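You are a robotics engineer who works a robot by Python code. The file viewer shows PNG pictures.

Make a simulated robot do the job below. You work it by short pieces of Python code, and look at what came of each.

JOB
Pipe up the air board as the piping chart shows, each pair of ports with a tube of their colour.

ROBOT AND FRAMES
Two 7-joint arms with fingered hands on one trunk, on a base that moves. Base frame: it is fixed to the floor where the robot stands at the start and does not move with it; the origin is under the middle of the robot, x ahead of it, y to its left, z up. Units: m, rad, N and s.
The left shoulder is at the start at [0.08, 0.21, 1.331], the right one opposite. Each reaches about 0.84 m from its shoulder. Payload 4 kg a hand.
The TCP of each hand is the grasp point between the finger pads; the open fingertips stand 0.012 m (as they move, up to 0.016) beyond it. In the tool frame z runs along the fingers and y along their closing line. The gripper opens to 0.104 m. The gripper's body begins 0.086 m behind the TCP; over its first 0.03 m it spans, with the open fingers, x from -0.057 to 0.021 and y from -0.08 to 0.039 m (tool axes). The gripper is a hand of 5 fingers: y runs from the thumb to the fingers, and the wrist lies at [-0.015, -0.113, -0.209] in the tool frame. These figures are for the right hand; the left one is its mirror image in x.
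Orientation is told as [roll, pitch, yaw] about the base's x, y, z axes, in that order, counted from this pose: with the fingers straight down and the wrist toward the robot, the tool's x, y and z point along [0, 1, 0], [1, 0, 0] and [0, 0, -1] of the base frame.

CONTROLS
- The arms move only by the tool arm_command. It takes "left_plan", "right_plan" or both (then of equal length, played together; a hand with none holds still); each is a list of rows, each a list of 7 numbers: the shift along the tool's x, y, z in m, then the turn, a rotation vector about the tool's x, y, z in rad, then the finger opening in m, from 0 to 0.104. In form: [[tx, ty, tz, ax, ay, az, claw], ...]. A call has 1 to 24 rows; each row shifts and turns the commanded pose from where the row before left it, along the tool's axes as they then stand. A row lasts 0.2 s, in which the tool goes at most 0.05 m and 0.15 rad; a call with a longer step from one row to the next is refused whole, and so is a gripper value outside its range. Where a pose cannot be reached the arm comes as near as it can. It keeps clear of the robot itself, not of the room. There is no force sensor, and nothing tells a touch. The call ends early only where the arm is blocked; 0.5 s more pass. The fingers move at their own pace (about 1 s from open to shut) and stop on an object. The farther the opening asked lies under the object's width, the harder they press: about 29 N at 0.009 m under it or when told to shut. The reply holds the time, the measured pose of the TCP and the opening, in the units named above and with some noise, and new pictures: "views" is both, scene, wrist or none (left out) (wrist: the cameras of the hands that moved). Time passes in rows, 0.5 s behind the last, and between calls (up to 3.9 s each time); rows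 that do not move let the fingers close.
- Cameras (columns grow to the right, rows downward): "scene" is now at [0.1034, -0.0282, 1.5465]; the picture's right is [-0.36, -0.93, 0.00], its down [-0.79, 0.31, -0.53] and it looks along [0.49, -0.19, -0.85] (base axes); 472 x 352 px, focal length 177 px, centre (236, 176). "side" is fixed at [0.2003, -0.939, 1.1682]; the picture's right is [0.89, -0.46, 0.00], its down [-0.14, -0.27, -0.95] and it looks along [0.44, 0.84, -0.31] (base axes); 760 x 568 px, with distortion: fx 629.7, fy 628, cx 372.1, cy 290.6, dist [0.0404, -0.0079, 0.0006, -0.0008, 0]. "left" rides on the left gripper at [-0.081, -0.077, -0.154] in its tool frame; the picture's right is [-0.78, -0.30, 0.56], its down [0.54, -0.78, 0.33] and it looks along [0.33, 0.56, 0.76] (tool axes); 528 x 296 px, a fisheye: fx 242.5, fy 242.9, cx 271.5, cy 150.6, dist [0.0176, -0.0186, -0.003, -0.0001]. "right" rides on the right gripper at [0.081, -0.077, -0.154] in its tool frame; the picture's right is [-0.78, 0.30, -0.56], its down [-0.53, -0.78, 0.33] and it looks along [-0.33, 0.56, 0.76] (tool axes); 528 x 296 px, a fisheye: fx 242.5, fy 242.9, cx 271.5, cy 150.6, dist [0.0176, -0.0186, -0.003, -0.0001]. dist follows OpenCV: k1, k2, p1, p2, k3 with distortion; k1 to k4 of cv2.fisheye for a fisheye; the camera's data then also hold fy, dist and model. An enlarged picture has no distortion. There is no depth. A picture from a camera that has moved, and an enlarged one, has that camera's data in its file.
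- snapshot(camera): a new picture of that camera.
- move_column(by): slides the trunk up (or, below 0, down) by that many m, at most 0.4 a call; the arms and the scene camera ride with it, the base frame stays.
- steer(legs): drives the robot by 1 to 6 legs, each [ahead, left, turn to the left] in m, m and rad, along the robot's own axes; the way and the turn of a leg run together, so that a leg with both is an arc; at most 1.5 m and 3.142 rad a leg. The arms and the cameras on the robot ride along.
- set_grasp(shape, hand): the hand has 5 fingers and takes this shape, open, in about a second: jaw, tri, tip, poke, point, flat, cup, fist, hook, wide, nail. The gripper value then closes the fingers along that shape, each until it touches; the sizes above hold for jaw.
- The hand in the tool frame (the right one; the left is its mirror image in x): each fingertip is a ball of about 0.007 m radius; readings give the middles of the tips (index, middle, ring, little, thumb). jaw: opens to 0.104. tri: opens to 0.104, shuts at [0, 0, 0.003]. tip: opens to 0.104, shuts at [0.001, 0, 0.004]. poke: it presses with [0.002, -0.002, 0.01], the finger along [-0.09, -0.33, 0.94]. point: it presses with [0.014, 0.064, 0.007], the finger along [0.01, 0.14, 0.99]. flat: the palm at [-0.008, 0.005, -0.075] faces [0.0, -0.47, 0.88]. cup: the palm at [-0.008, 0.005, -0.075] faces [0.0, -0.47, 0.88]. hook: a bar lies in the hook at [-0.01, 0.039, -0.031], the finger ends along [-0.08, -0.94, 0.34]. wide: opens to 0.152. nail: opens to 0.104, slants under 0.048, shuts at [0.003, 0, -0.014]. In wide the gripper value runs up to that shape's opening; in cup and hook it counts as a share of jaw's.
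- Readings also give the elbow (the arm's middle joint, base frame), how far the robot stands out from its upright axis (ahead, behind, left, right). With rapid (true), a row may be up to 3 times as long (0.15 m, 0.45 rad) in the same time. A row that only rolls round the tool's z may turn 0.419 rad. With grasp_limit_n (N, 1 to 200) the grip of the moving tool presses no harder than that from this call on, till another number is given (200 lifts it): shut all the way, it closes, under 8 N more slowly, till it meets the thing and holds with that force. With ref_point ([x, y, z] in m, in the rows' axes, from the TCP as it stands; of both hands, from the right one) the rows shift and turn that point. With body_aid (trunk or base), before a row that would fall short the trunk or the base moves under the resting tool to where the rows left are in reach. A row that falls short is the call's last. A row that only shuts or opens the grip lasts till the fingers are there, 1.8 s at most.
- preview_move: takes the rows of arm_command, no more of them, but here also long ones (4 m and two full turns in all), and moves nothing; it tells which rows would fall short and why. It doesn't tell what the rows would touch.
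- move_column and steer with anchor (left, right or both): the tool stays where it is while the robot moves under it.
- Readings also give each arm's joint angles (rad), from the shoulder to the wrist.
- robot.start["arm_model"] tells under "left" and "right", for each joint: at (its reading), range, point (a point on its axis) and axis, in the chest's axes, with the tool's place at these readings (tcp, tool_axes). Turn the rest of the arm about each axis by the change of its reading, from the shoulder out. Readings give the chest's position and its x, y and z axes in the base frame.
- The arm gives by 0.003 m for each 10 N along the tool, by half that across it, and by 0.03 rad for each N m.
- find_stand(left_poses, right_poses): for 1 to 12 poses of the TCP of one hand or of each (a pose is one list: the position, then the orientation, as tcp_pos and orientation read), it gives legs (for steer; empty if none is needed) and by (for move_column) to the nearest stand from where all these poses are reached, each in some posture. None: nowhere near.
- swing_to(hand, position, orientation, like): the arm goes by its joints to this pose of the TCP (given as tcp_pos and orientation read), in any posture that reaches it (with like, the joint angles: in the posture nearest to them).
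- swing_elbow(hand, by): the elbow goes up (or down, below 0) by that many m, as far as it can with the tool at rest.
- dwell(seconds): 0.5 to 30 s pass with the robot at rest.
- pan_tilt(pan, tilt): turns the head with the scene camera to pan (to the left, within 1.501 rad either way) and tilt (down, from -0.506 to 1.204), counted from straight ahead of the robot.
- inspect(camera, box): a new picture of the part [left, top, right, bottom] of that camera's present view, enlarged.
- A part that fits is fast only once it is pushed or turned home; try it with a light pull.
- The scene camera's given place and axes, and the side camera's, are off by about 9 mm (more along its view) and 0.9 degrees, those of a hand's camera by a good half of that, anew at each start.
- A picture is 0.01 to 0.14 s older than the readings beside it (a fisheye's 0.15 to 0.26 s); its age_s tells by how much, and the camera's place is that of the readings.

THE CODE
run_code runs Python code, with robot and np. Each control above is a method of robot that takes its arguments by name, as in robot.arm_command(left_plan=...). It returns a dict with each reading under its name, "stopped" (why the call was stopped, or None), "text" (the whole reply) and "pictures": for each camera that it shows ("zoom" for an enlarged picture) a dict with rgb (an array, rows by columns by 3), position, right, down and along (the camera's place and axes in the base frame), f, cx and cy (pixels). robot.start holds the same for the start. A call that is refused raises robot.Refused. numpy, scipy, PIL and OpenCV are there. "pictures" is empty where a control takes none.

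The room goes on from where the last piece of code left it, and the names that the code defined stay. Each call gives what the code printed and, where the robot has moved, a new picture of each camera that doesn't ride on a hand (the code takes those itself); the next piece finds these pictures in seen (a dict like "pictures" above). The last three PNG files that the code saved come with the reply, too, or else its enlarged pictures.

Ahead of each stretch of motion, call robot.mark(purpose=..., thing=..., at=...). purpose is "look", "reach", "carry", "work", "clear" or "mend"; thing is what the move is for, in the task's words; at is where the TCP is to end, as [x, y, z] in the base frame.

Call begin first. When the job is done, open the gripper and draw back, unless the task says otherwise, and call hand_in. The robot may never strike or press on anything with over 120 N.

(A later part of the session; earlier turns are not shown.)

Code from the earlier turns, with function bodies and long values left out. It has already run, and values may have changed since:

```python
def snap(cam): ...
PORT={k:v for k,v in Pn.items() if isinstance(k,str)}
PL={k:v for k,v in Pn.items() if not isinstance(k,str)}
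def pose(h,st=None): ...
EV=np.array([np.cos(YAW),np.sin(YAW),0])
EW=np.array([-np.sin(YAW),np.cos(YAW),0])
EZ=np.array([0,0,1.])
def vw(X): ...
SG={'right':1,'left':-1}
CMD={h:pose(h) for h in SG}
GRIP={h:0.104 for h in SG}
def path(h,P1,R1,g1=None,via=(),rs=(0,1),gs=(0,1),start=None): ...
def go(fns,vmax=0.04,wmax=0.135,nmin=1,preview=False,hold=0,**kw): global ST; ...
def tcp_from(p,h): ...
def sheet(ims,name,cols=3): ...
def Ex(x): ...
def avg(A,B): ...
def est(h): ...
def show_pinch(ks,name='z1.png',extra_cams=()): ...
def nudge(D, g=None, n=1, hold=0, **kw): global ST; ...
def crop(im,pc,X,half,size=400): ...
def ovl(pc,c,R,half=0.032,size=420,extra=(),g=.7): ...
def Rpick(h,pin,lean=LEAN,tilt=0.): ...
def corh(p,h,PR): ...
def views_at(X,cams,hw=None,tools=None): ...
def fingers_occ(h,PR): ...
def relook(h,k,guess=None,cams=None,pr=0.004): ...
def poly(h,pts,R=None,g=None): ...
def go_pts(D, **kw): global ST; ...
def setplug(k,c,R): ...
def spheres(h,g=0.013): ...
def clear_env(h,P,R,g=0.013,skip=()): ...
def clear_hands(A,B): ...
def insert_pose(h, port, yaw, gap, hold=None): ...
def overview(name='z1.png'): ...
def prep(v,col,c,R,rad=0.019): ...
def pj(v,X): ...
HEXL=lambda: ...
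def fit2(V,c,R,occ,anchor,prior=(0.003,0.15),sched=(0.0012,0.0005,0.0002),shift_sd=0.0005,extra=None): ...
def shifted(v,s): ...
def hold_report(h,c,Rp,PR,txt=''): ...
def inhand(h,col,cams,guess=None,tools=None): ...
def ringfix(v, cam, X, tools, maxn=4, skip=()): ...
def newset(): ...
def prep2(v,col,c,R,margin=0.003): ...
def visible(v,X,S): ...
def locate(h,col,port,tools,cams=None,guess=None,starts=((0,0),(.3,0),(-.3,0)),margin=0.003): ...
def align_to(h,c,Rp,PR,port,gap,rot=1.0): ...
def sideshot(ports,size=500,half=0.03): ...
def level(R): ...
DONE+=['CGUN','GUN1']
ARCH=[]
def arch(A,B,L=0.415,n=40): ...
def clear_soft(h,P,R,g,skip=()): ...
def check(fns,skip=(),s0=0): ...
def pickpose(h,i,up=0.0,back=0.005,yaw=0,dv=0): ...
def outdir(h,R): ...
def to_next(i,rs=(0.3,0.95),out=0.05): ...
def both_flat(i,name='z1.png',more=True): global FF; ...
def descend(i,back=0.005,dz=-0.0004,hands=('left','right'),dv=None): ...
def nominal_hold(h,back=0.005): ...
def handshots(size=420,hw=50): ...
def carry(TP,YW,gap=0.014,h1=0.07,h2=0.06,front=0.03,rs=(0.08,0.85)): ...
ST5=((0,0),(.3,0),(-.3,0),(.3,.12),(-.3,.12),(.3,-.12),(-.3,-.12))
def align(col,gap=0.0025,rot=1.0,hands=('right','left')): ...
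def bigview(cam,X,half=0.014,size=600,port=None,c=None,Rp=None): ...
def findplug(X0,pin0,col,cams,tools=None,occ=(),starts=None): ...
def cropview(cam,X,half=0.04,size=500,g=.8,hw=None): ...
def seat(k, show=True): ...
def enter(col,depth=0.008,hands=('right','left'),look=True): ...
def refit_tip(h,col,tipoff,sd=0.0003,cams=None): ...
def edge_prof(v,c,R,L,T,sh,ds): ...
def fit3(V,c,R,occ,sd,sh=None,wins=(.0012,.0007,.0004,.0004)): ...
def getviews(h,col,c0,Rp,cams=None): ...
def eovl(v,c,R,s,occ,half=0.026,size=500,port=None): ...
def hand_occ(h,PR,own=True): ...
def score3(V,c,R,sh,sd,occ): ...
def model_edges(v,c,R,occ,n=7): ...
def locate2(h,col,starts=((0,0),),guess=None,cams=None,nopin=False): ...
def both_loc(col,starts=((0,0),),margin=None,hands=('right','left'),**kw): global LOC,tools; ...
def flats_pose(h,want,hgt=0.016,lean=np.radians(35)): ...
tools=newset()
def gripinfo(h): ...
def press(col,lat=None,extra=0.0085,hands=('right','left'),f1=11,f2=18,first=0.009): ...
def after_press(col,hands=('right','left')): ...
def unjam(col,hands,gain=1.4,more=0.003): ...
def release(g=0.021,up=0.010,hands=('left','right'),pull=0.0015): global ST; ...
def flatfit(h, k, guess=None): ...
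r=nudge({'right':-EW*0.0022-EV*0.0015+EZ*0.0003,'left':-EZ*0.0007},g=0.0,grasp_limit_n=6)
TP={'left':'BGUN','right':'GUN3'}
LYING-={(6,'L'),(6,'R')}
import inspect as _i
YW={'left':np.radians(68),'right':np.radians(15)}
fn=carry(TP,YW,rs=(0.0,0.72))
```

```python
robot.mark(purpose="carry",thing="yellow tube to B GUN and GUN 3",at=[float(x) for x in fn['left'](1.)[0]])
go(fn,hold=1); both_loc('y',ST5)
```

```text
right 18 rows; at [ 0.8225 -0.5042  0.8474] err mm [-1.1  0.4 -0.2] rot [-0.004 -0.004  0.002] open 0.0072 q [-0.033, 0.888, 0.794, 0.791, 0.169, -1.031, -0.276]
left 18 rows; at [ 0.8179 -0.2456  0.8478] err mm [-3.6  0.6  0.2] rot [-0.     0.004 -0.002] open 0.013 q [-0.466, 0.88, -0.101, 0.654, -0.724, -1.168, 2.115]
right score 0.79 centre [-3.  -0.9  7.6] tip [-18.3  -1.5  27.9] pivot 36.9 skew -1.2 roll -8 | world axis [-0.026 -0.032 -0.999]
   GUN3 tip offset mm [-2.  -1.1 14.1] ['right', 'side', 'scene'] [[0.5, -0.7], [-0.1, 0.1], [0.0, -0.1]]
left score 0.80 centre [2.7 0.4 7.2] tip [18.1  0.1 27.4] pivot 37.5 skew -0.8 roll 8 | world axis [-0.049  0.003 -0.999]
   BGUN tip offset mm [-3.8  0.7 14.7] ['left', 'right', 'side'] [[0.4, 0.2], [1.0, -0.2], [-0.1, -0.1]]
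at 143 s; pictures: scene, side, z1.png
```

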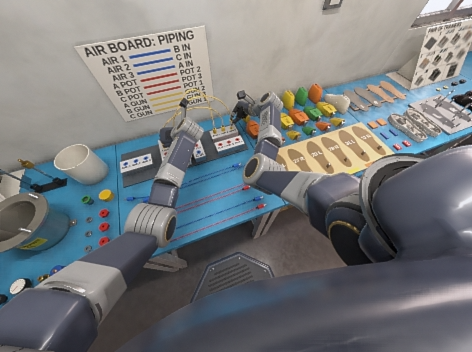

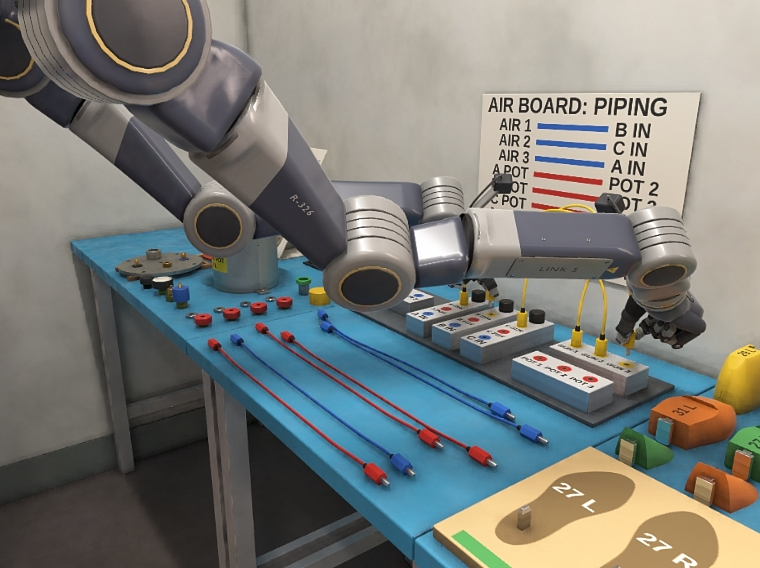

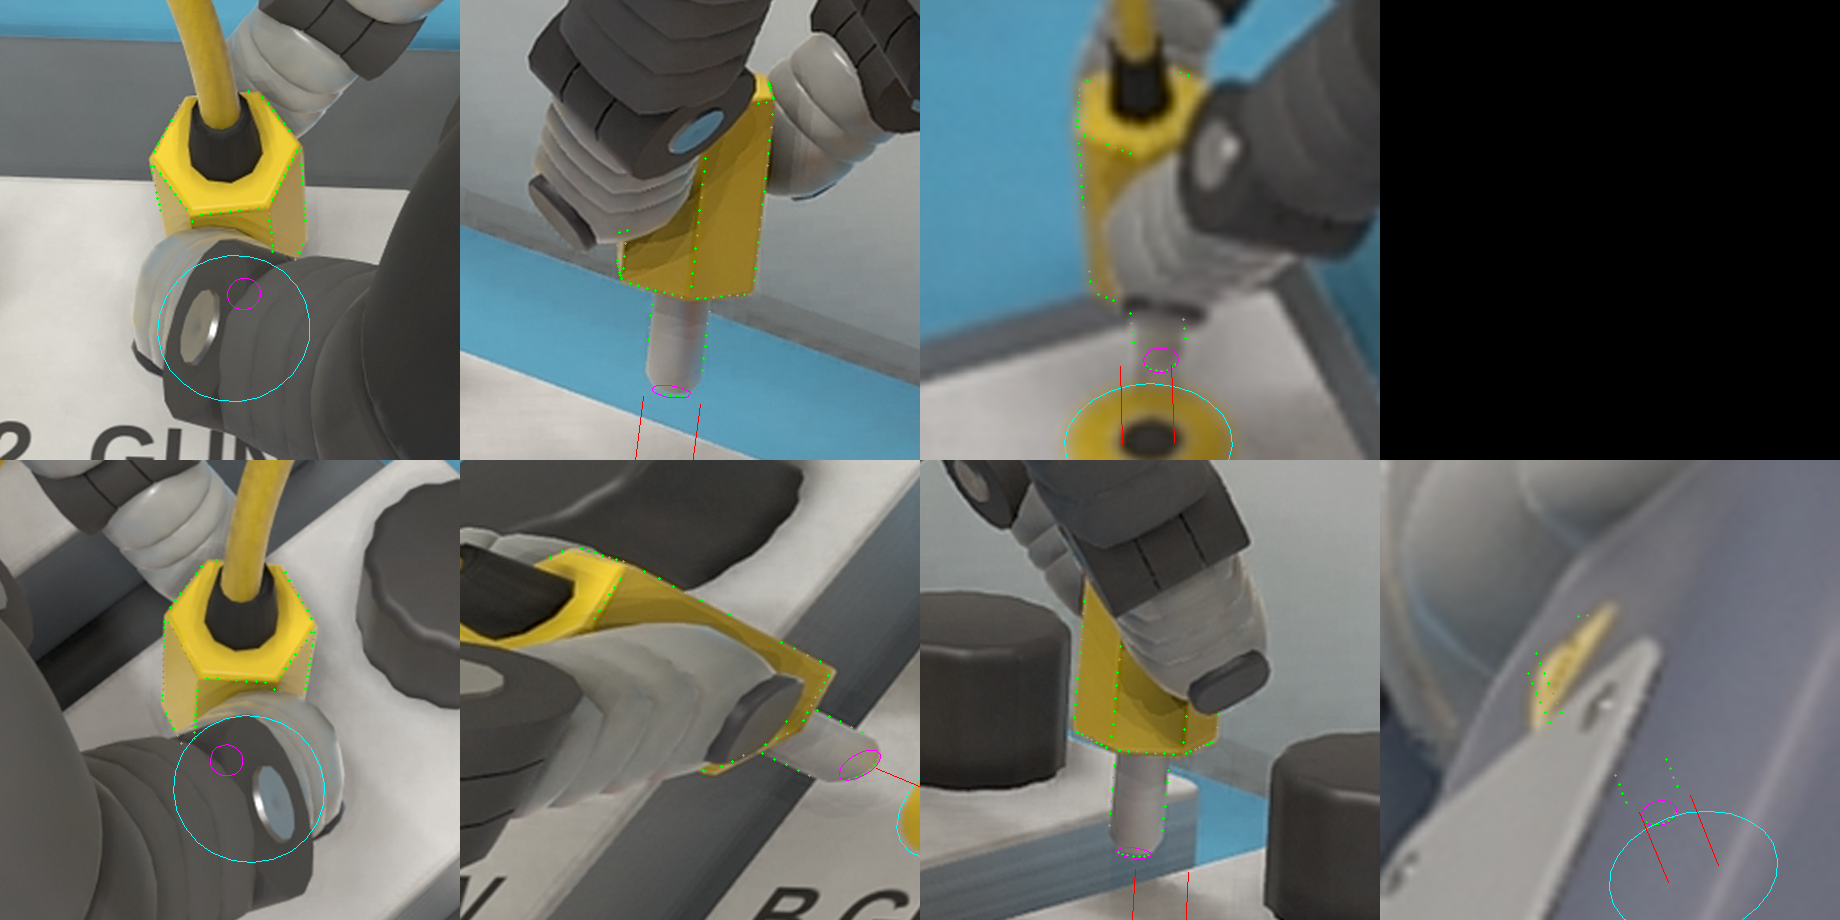

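```python
robot.mark(purpose="carry",thing="yellow plugs over B GUN and GUN 3",at=[float(x) for x in PORT['BGUN']+EZ*0.036])
align('y')
```

```text
hands apart 0.145 s=0.00 {'right': '0.0249 GUN s=1.00 / 0.0310 arch1 s=1.00', 'left': '0.0171 knobB s=1.00 / 0.0083 arch1 s=0.03'}
right 3 rows; at [ 0.8245 -0.5055  0.8336] err mm [ 0.3 -0.4 -2.4] rot [0.002 0.007 0.002] open 0.0071 q [-0.01, 0.885, 0.813, 0.735, 0.223, -0.995, -0.332]
left 3 rows; at [ 0.8218 -0.2462  0.8344] err mm [ 1.   0.4 -1.1] rot [0.001 0.001 0.001] open 0.013 q [-0.463, 0.864, -0.124, 0.611, -0.768, -1.105, 2.204]
right score 0.83 centre [-1.4 -0.9  7.5] tip [-16.7  -1.2  27.9] pivot 36.8 skew -0.8 roll -11 | world axis [ 0.001  0.003 -1.   ]
   GUN3 tip offset mm [0.5 0.9 2.1] ['right', 'side', 'scene'] [[0.6, -0.5], [-0.1, 0.1], [0.0, -0.2]]
left score 0.85 centre [2.3 0.5 7.4] tip [17.7 -0.1 27.5] pivot 37.5 skew -1.2 roll 8 | world axis [-0.003 -0.006 -1.   ]
   BGUN tip offset mm [1.4 0.4 1.4] ['left', 'right', 'side'] [[0.0, 0.1], [0.1, -0.5], [-0.0, 0.0]]
at 144 s; pictures: scene, side, z1.png
```

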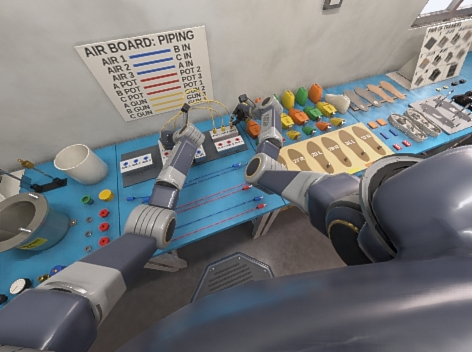

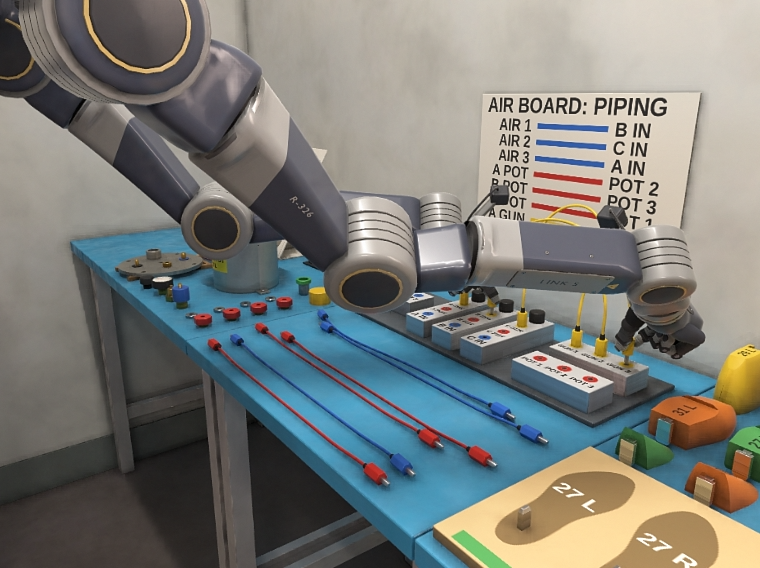

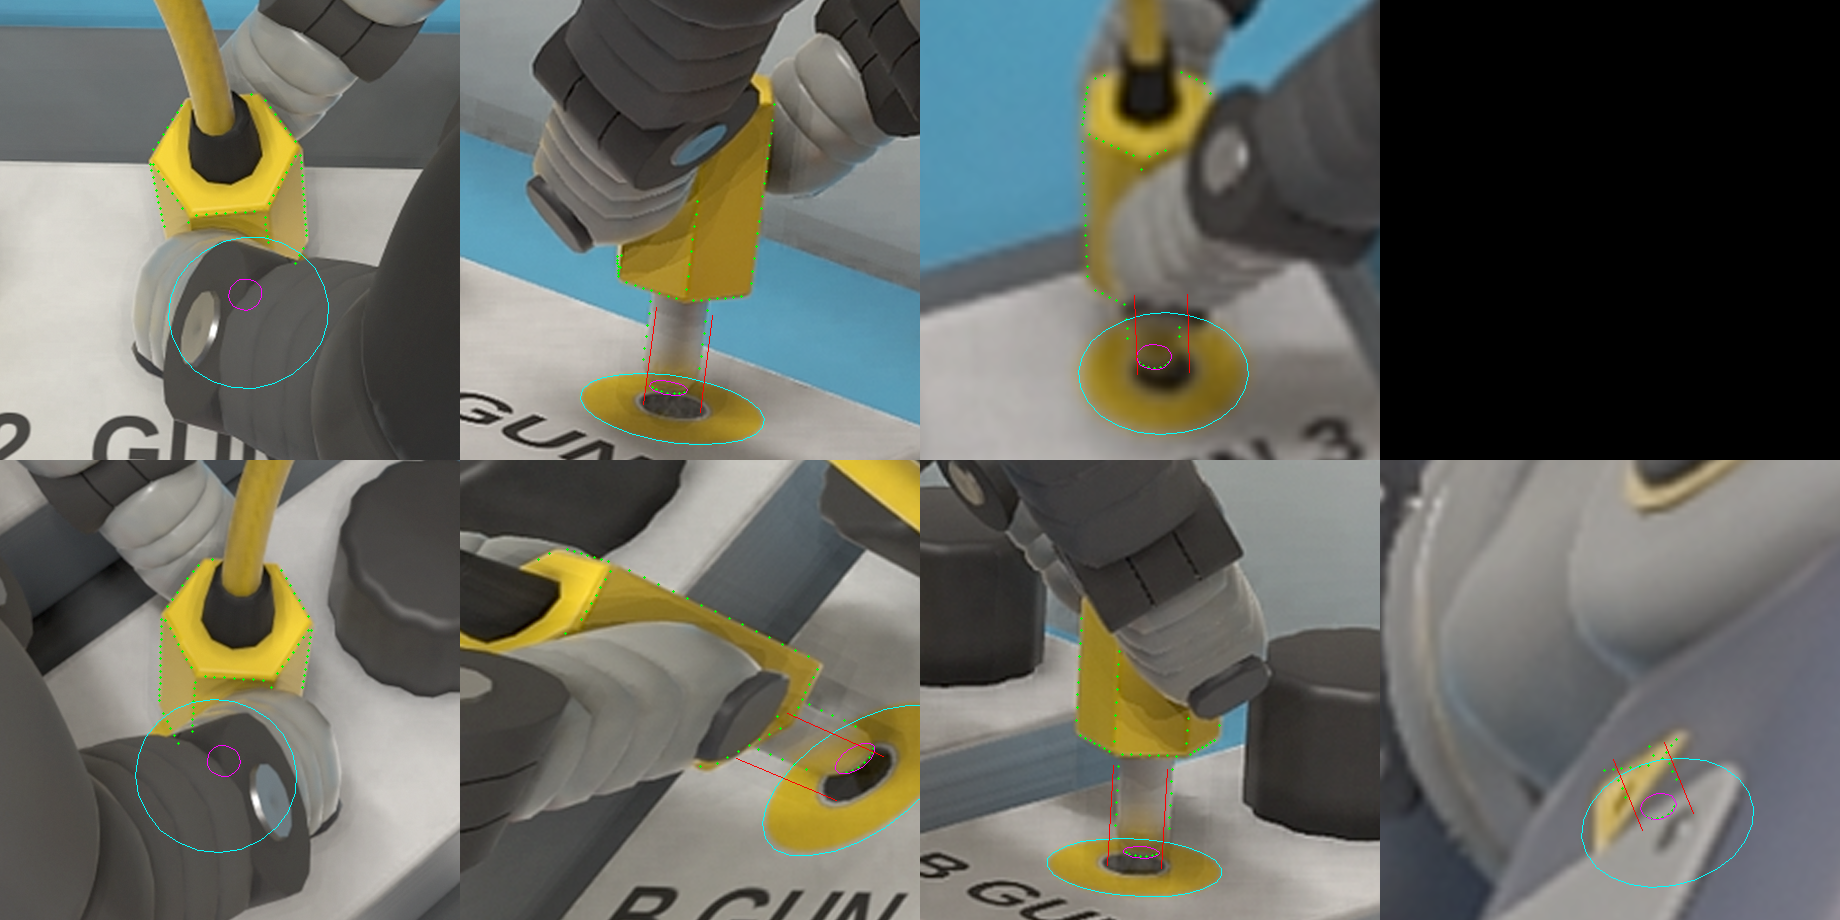

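```python
robot.mark(purpose="work",thing="push the yellow plugs into B GUN and GUN 3",at=[float(x) for x in PORT['BGUN']+EZ*0.02])
enter('y')
for h in SG: gripinfo(h)
```

```text
right at [ 0.8249 -0.508   0.825 ] err mm [ 1.  -1.7  0.5] rot [-0.     0.    -0.003] open 0.0068 
left at [ 0.8199 -0.2459  0.8253] err mm [-0.7  0.4  0.4] rot [ 0.001 -0.     0.001] open 0.013 
[[-0.0013, 0.0121, 0.0045], [-0.0003, -0.0122, 0.002]] [[0.0011, 0.0114, 0.0038], [0.0009, -0.0134, 0.0035]]
right score 0.76 centre [ 0.2 -1.2  6. ] tip [-14.7  -3.3  26.5] pivot 36.0 skew -4.9 roll -17 | world axis [-0.063  0.034 -0.997]
   GUN3 tip offset mm [-0.1 -0.1 -4.6] ['right', 'side', 'scene'] [[-0.7, 0.4], [-0.0, 0.1], [0.1, -0.2]]
left score 0.78 centre [0.3 0.1 4.2] tip [15.4  0.2 24.6] pivot 36.6 skew 0.1 roll 20 | world axis [ 0.021  0.01  -1.   ]
   BGUN tip offset mm [ 0.1  0.3 -3.8] ['left', 'right', 'side'] [[-0.6, 0.3], [0.2, -0.0], [0.0, -0.0]]
right pinch 13.8 mm above the front face, outward of axis 0.8 axis at pinch over port [ 1.6 -1.  23.1]
left pinch 12.8 mm above the front face, outward of axis -0.3 axis at pinch over port [-0.4 -0.  23. ]
at 145 s; pictures: scene, side, z1.png
```

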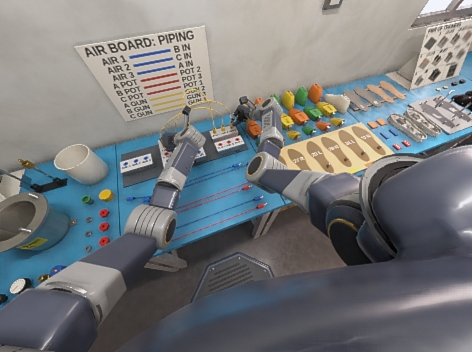

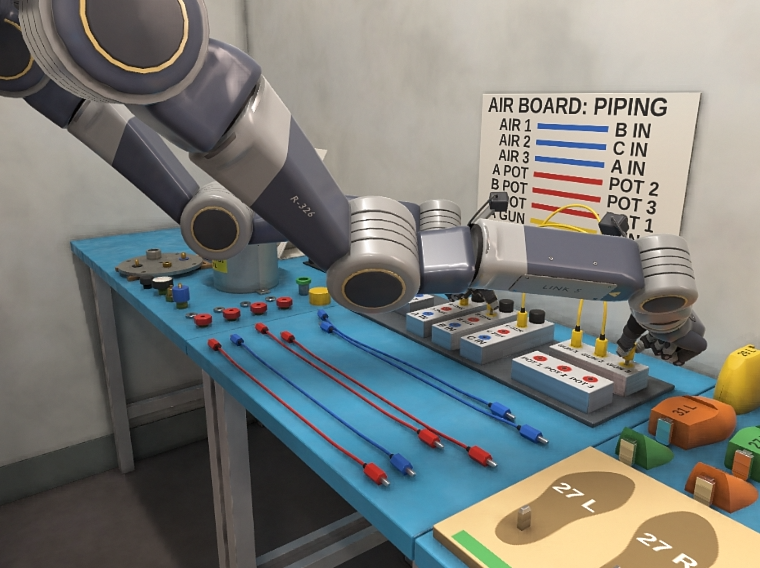

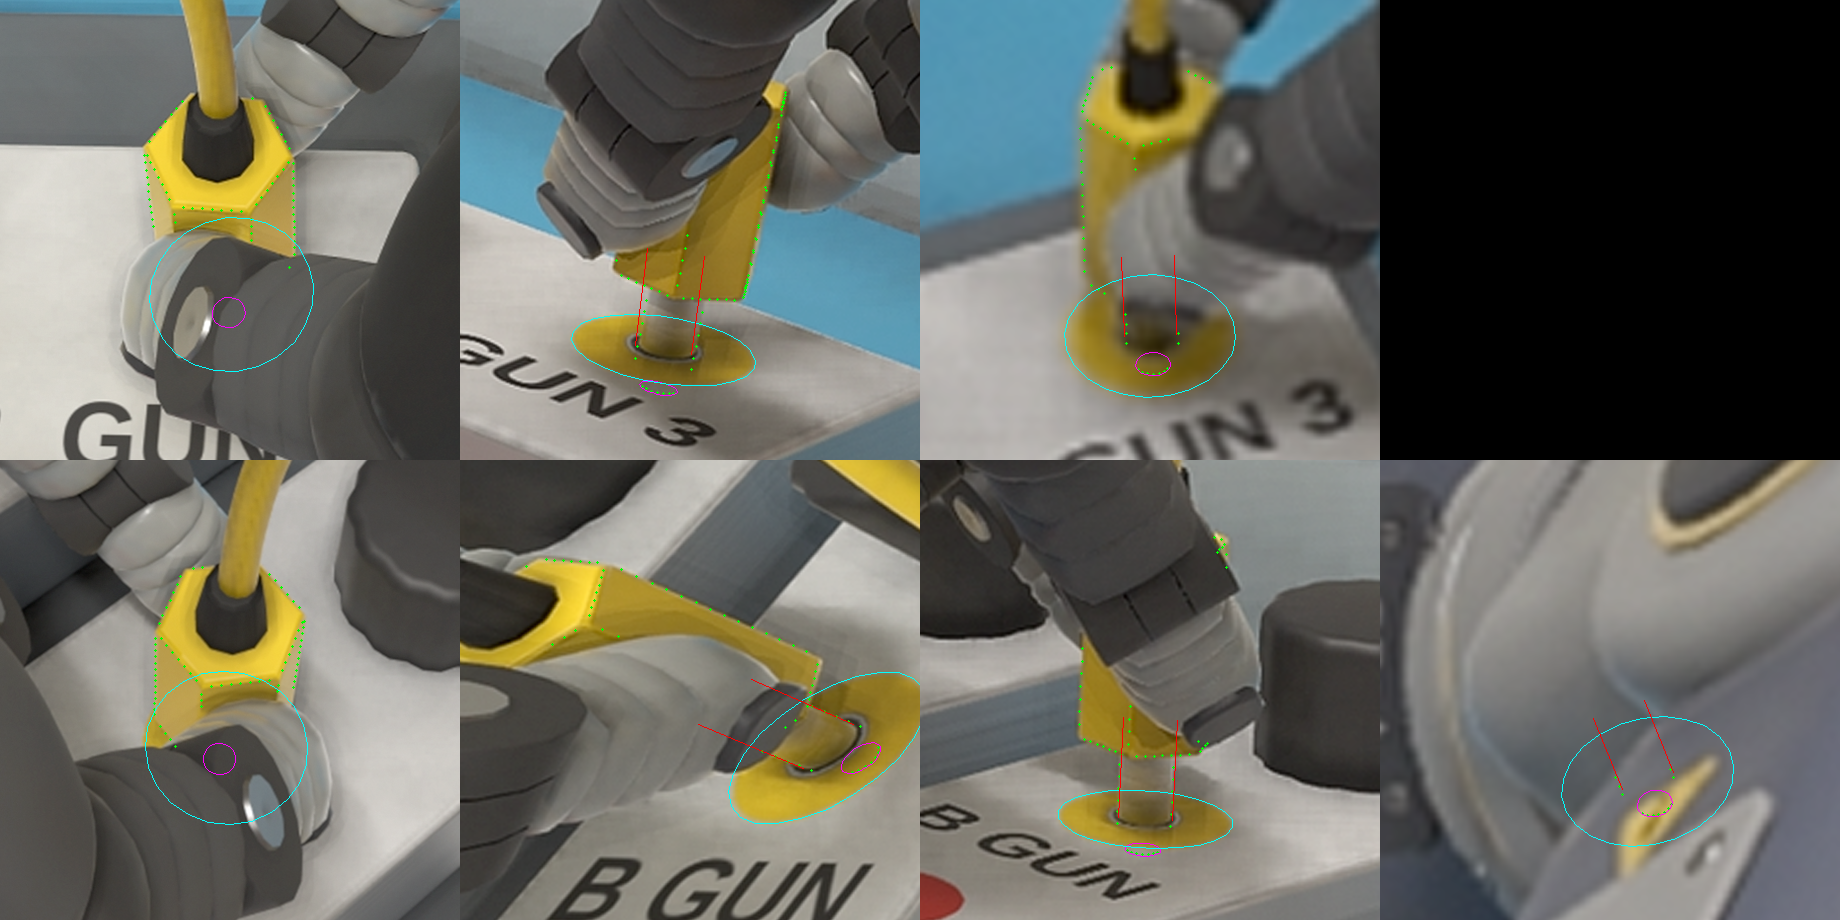

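```python
def bias(h,out=0.0008,th=0.0008):
    R=tools[h][1]; y=R[:,1]*[1,1,0]; y/=np.linalg.norm(y)
    return -gripinfo(h)*[1,1,0]+outdir(h,R)*out-y*th
lat={h:bias(h) for h in SG}; print({h:np.round(vw(lat[h])*1000,1) for h in SG})
press('y',lat=lat)
```

```text
right pinch 13.8 mm above the front face, outward of axis 0.8 axis at pinch over port [ 1.6 -1.  23.1]
left pinch 12.8 mm above the front face, outward of axis -0.3 axis at pinch over port [-0.4 -0.  23. ]
{'right': array([-2.6,  0.5,  0. ]), 'left': array([-0.6, -0.5,  0. ])}
right at [ 0.8223 -0.5083  0.8211] err mm [ 1.  -2.4  5.6] rot [ 0.003 -0.007 -0.005] open 0.0076 
left at [ 0.8201 -0.2474  0.8208] err mm [ 0.1 -0.6  4.9] rot [-0.    -0.006 -0.   ] open 0.0115 
right at [ 0.8235 -0.5084  0.8147] err mm [ 2.2 -2.6  7.1] rot [ 0.003 -0.009 -0.007] open 0.0075 
left at [ 0.8211 -0.2466  0.817 ] err mm [1.1 0.2 9.8] rot [ 0.001 -0.014  0.003] open 0.0102 
[[-0.0007, 0.0107, 0.0031], [-0.0014, -0.0107, 0.0021]] [[0.002, 0.0116, 0.0038], [0.0014, -0.0127, 0.0027]]
right tips over port [array([12.4, -4.8, 13.5]), array([-11.3,   0.3,  13.4])]
left tips over port [array([ 5.3,  8.8, 15.1]), array([ -2.8, -11. ,  15.9])]
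right score 0.62 centre [ 2.3 -1.3  5.7] tip [-12.5  -2.3  26.3] pivot 35.7 skew -2.3 roll -18 | world axis [-0.009  0.03  -1.   ]
   GUN3 tip offset mm [  0.2   0.6 -13.5] ['right', 'side', 'scene'] [[-1.8, 0.1], [0.1, 0.0], [0.1, 0.0]]
left score 0.83 centre [-0.7  0.2  1.7] tip [16.2 -0.3 20.7] pivot 41.8 skew -1.0 roll 25 | world axis [-0.056  0.025 -0.998]
   BGUN tip offset mm [-0.9  0.  -9.4] ['left', 'right', 'side'] [[-0.9, -0.2], [0.1, 0.1], [0.1, 0.0]]
at 147 s; pictures: scene, side, z1.png
```

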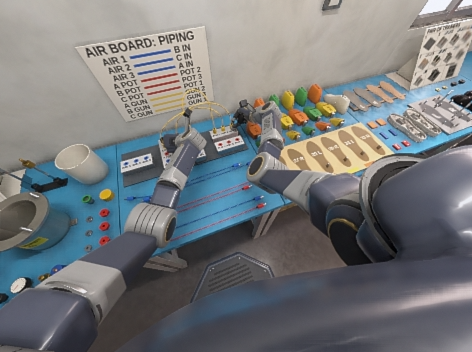

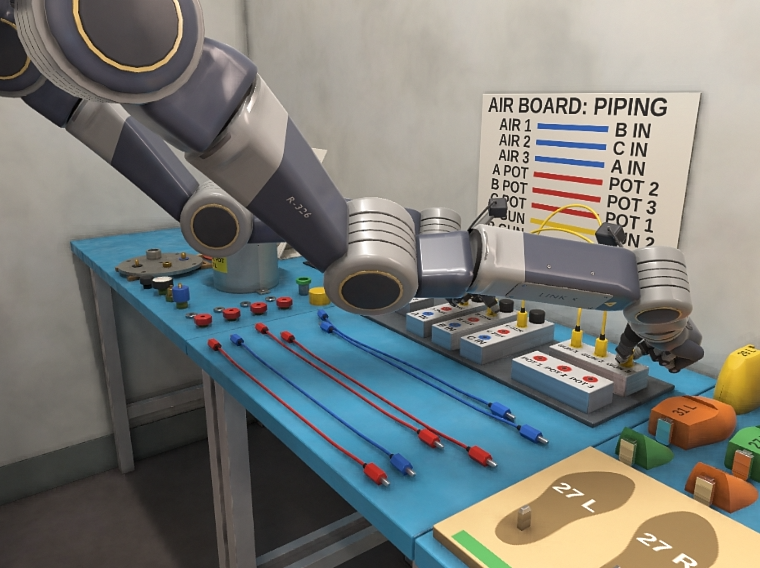

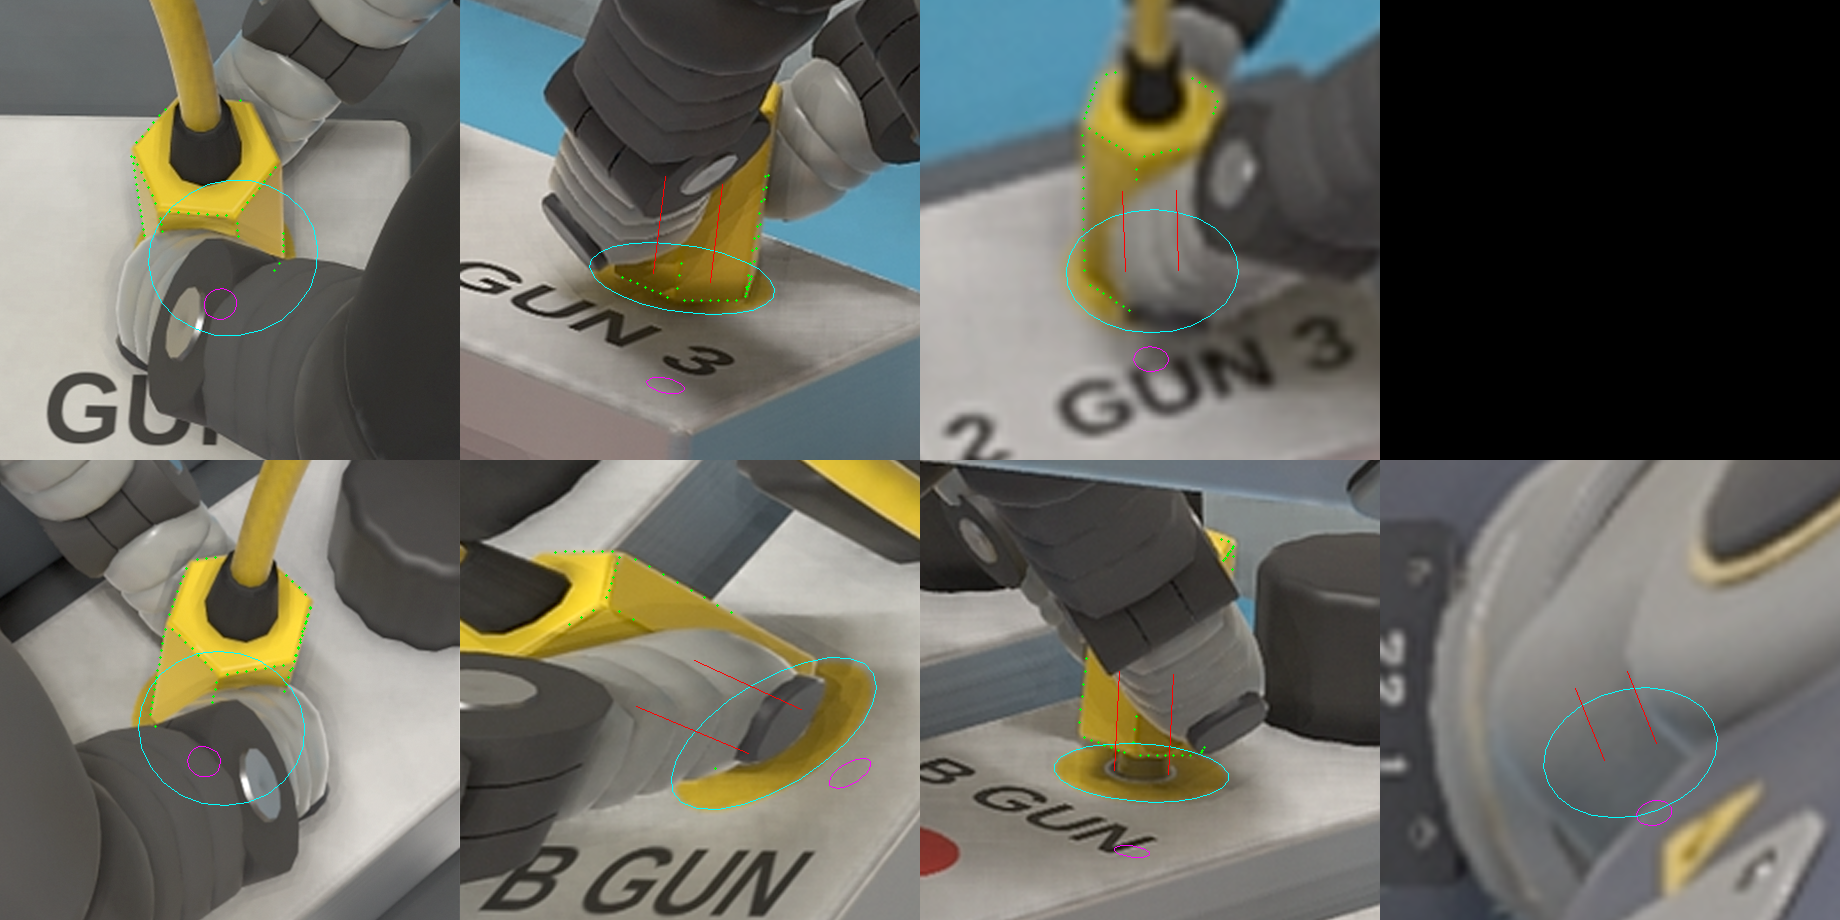

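```python
unjam('y',('left',))
```

```text
left shift [-2.1  0.9 -0. ] rest 3.6
left at [ 0.8204 -0.2457  0.8138] err mm [ 2.6  0.2 11.1] rot [ 0.004 -0.019 -0.001] open 0.0102 
[[-0.0007, 0.0107, 0.0031], [-0.0014, -0.0102, 0.0019]] [[0.002, 0.0116, 0.0038], [0.0014, -0.0127, 0.0027]]
left tips over port [array([ 3.8,  9.2, 11.4]), array([ -4.2, -10.1,  12.4])]
left score 0.81 centre [-0.8  1.1  2.7] tip [15.2  0.8 22.5] pivot 39.0 skew -0.6 roll 27 | world axis [-0.005  0.013 -1.   ]
   BGUN tip offset mm [ -0.1   0.7 -13.8] ['left', 'right', 'side'] [[-0.2, -0.2], [-0.1, -0.2], [0.0, 0.1]]
at 148 s; pictures: scene, side, z1.png
```

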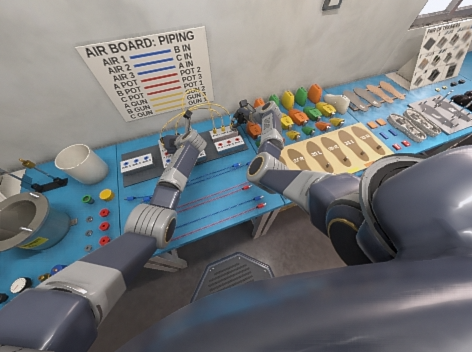

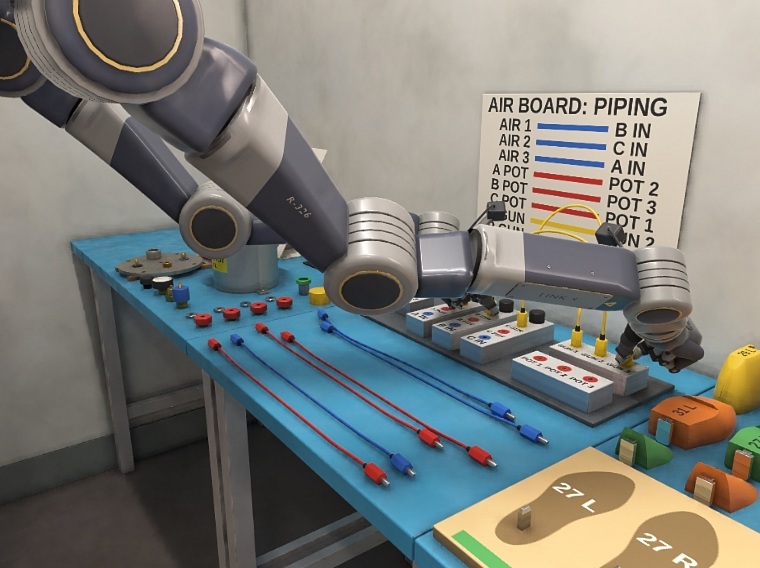

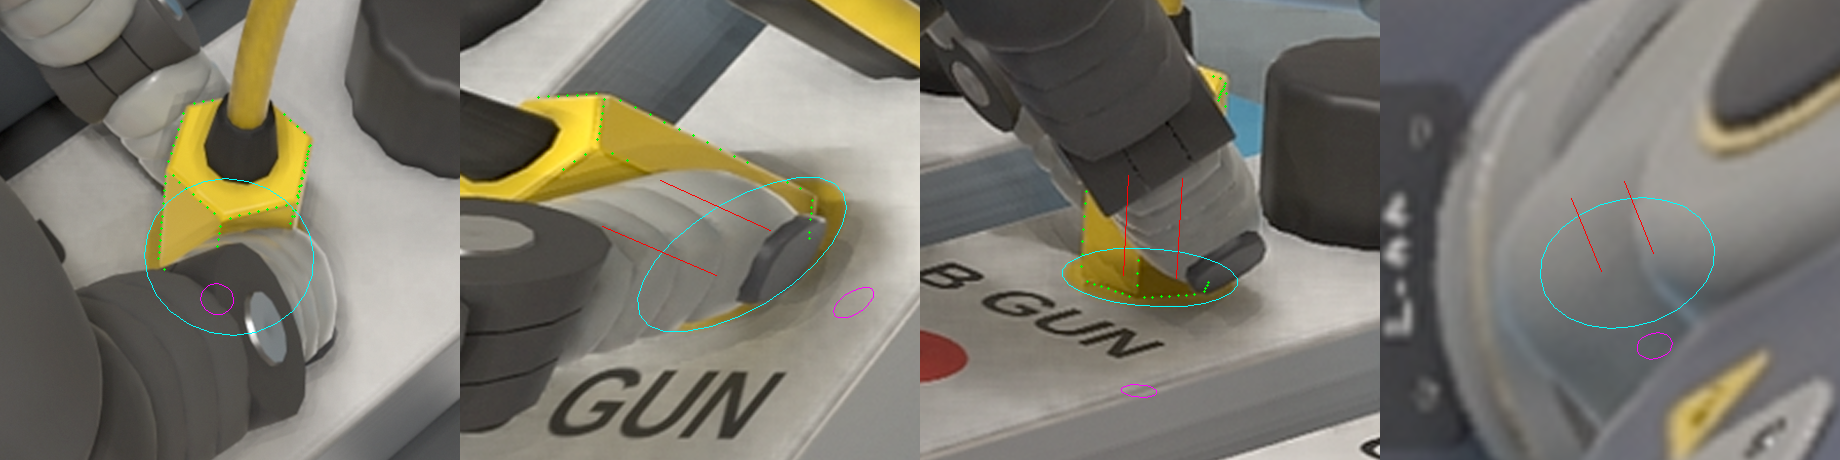

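```python
robot.mark(purpose="clear",thing="yellow tube in B GUN and GUN 3",at=[float(x) for x in PORT['BGUN']+EZ*0.03])
release()
tools=newset()
ims=[seat('BGUN'),seat('GUN3')]; sheet(ims,'z1.png',4)
DONE+=['BGUN','GUN3']; ARCH.append(arch(PORT['BGUN'],PORT['GUN3']))
fn=to_next(5); check(fn,skip=[(5,'L'),(5,'R')]); go(fn,preview=True)
```

```text
left 0.021 [array([ 1.1, 18.1, 22.3]), array([-12.9, -16.2,  22.3])] 
right 0.0184 [array([ 15.7, -10.5,  22.6]), array([-19.7,  -2.2,  22.6])] 
BGUN gap mm 4.0  fit 0.62
GUN3 gap mm 0.9  fit 0.33
hands apart 0.005 s=0.95 {'right': '0.0026 GUN3 s=0.00 / 0.0104 arch2 s=0.00', 'left': '0.0019 BGUN s=0.00 / 0.0154 arch2 s=0.03'}
19 rows: every row is in reach
left fingertips at the last pose, as now bent (base frame): [[0.526, 0.076, 0.788], [0.51, 0.036, 0.825], [0.506, 0.039, 0.842], [0.505, 0.04, 0.855], [0.489, 0.071, 0.788]]
right fingertips at the last pose, as now bent (base frame): [[0.587, -0.366, 0.789], [0.561, -0.33, 0.827], [0.558, -0.334, 0.844], [0.558, -0.334, 0.857], [0.551, -0.369, 0.79]]
at 151 s; pictures: scene, side, z1.png
```

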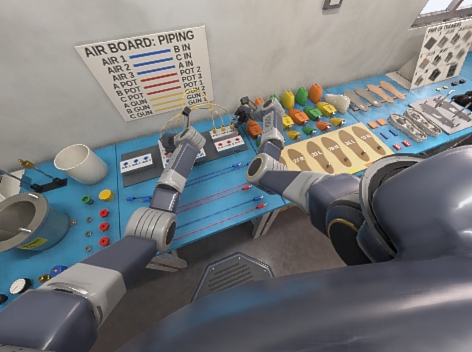

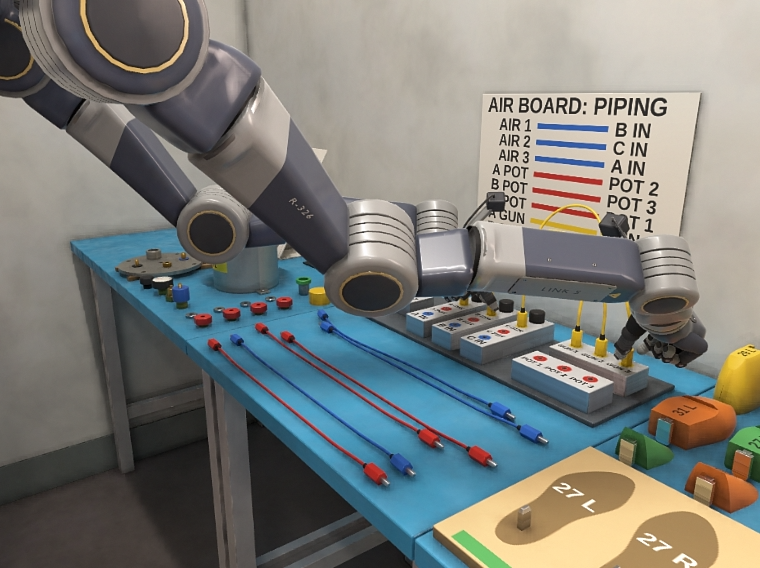

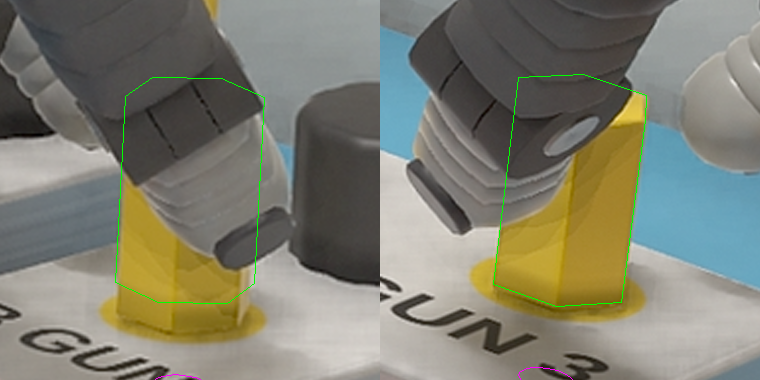

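```python
robot.mark(purpose="reach",thing="red tube for C POT and POT 1",at=[float(x) for x in fn['left'](1.)[0]])
go(fn,hold=1); both_flat(5)
tools=newset(); sheet([seat(k) for k in DONE],'z2.png',3)
```

```text
right 20 rows; at [ 0.5135 -0.4424  0.7916] err mm [ 2.8 -1.1  0.3] rot [ 0.    -0.004 -0.005] open 0.0188 q [-0.953, 0.0, 0.202, 1.548, -1.098, -1.571, 0.428]
left 20 rows; at [ 0.5135 -0.0013  0.7884] err mm [ 0.4 -0.5 -2.8] rot [-0.003 -0.002  0.001] open 0.0224 q [-0.318, -0.166, -0.162, 1.681, -1.119, -1.307, 0.328]
(5, 'R') n 66 q 0.64 moved mm [ 0.4 -0.   0.4] yaw 0.014 | index [20.2  3.9 21.2] thumb [-16.2   4.7  22.1]
(5, 'L') n 66 q 0.71 moved mm [ 0.1 -0.  -2. ] yaw -0.018 | index [17.6 -5.2 20.5] thumb [-19.4  -5.6  20.6]
CGUN gap mm 1.0  fit 0.11
GUN1 gap mm 1.2  fit 0.14
AGUN gap mm 0.9  fit 0.10
GUN2 gap mm 1.1  fit 0.08
BGUN gap mm 1.1  fit 0.18
GUN3 gap mm 1.0  fit 0.12
at 156 s; pictures: scene, side, z1.png, z2.png
```

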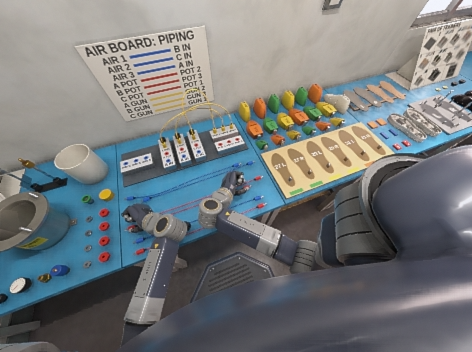

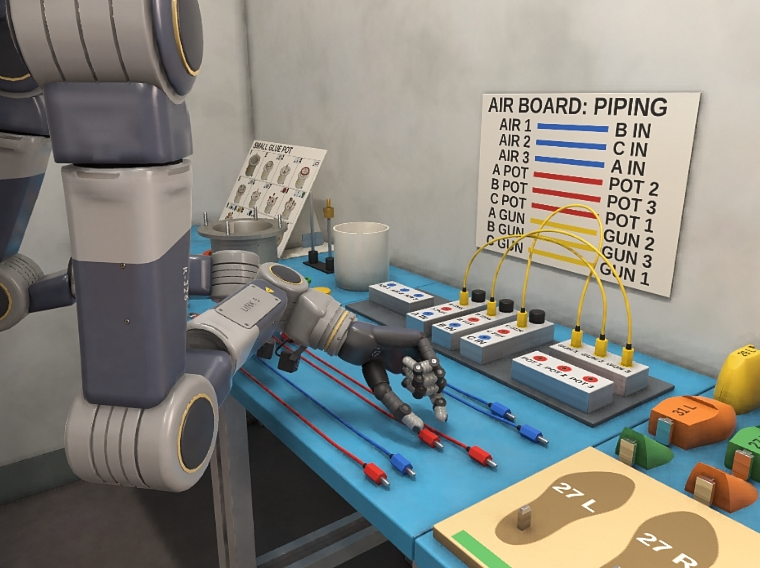

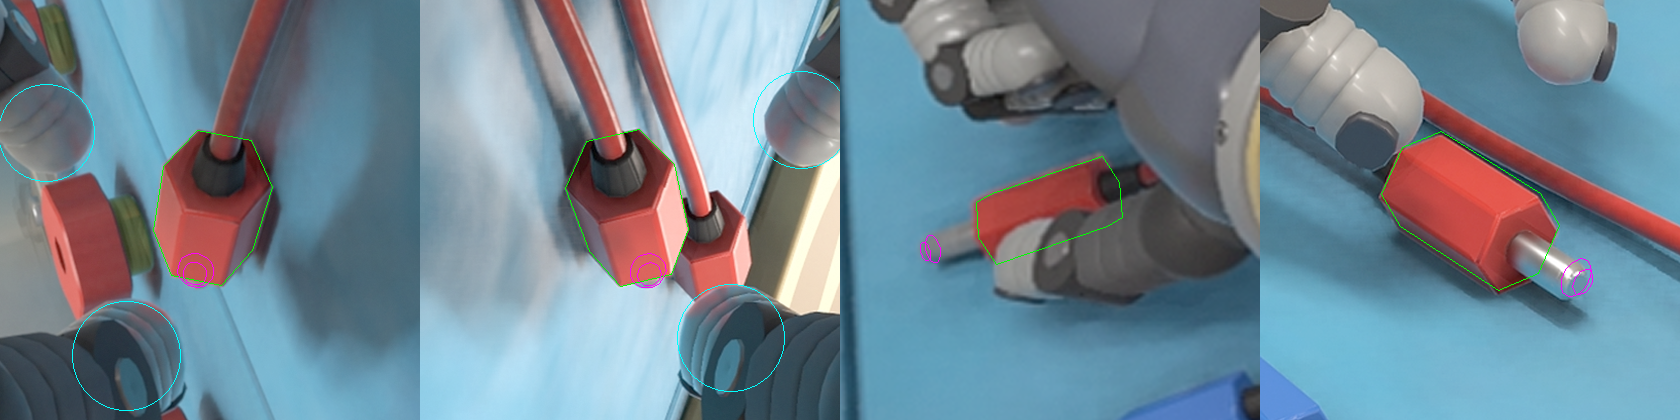

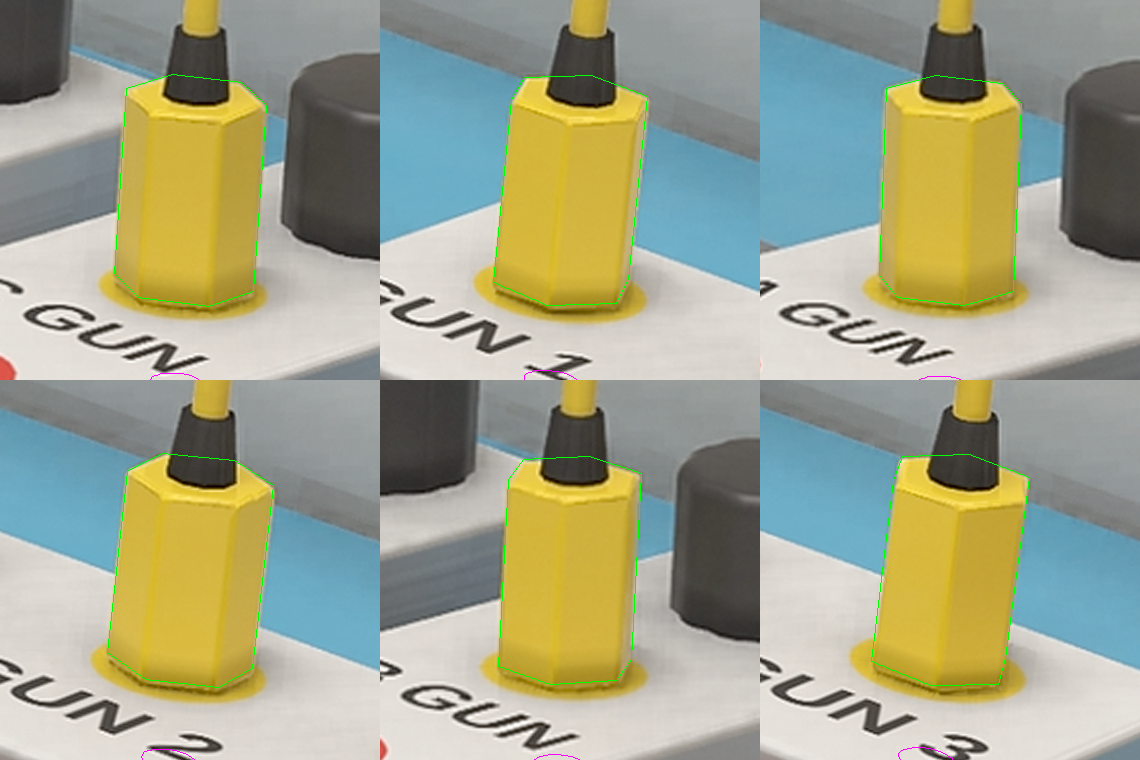

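```python
for k in range(4):
    b=snap('left'); print(vw(tcp_from(b,'left')[0]),vw(pose('left')[0]))
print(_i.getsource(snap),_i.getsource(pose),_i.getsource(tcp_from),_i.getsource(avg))
print(vw(PL[5,'L']),vw(PL[5,'R']))
for yl,yr in [(30,10),(40,10),(45,5),(35,15),(50,0)]:
    Q={h:insert_pose(h,p,np.radians(y),-0.013,nominal_hold(h)) for h,p,y in(('left','CPOT',yl),('right','POT1',yr))}
    print(yl,yr,'%.3f'%clear_hands((*Q['left'],.013),(*Q['right'],.013)),{h:('%.4f %s'%clear_env(h,*Q[h],.021),'%.4f %s'%clear_soft(h,*Q[h],.021)) for h in SG})
```

```text
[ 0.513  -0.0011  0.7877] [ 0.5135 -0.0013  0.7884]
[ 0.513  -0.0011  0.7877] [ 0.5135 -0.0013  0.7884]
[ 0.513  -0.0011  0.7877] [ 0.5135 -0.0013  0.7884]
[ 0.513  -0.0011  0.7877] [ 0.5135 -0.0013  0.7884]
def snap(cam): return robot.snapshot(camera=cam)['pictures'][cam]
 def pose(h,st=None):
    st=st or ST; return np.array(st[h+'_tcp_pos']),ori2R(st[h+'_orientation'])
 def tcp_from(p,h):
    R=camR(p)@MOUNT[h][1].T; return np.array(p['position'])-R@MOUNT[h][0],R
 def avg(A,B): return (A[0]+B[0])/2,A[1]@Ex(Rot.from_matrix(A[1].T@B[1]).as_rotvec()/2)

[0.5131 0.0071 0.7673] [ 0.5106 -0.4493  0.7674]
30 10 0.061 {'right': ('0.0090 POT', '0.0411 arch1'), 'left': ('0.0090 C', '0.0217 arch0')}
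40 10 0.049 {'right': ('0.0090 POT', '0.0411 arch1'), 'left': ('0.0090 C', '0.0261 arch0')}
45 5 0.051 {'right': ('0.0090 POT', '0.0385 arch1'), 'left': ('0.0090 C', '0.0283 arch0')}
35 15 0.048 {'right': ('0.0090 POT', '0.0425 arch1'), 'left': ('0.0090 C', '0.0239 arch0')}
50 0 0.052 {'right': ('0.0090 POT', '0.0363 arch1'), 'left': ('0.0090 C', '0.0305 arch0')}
at 156 s; pictures: none, as the robot has not moved
```

```python
FF['left']=(FF['left'][0]+EZ*0.0013,*FF['left'][1:])
robot.mark(purpose="reach",thing="plugs of the red tube",at=[float(x) for x in PL[5,'L']])
descend(5,back=0.0048,dv={'right':-0.0012})
both_flat(5)
```

```text
left at [ 0.5137 -0.0014  0.7691] err mm [ 0.5 -0.8  1. ] rot [ 0.002  0.    -0.   ] open 0.0226 
right at [ 0.5093 -0.4412  0.77  ] err mm [-0.6  0.3  0.7] rot [ 0.    -0.001 -0.004] open 0.0225 
(5, 'R') n 41 q 0.63 moved mm [ 0.5 -0.  -0.4] yaw 0.006 | index [16.6  5.   1.3] thumb [-19.8   5.9   1.3]
(5, 'L') n 40 q 0.70 moved mm [ 1.  -0.  -0.9] yaw -0.110 | index [17.3 -5.6  0.9] thumb [-20.1  -6.8   1.1]
at 157 s; pictures: scene, side, z1.png
```

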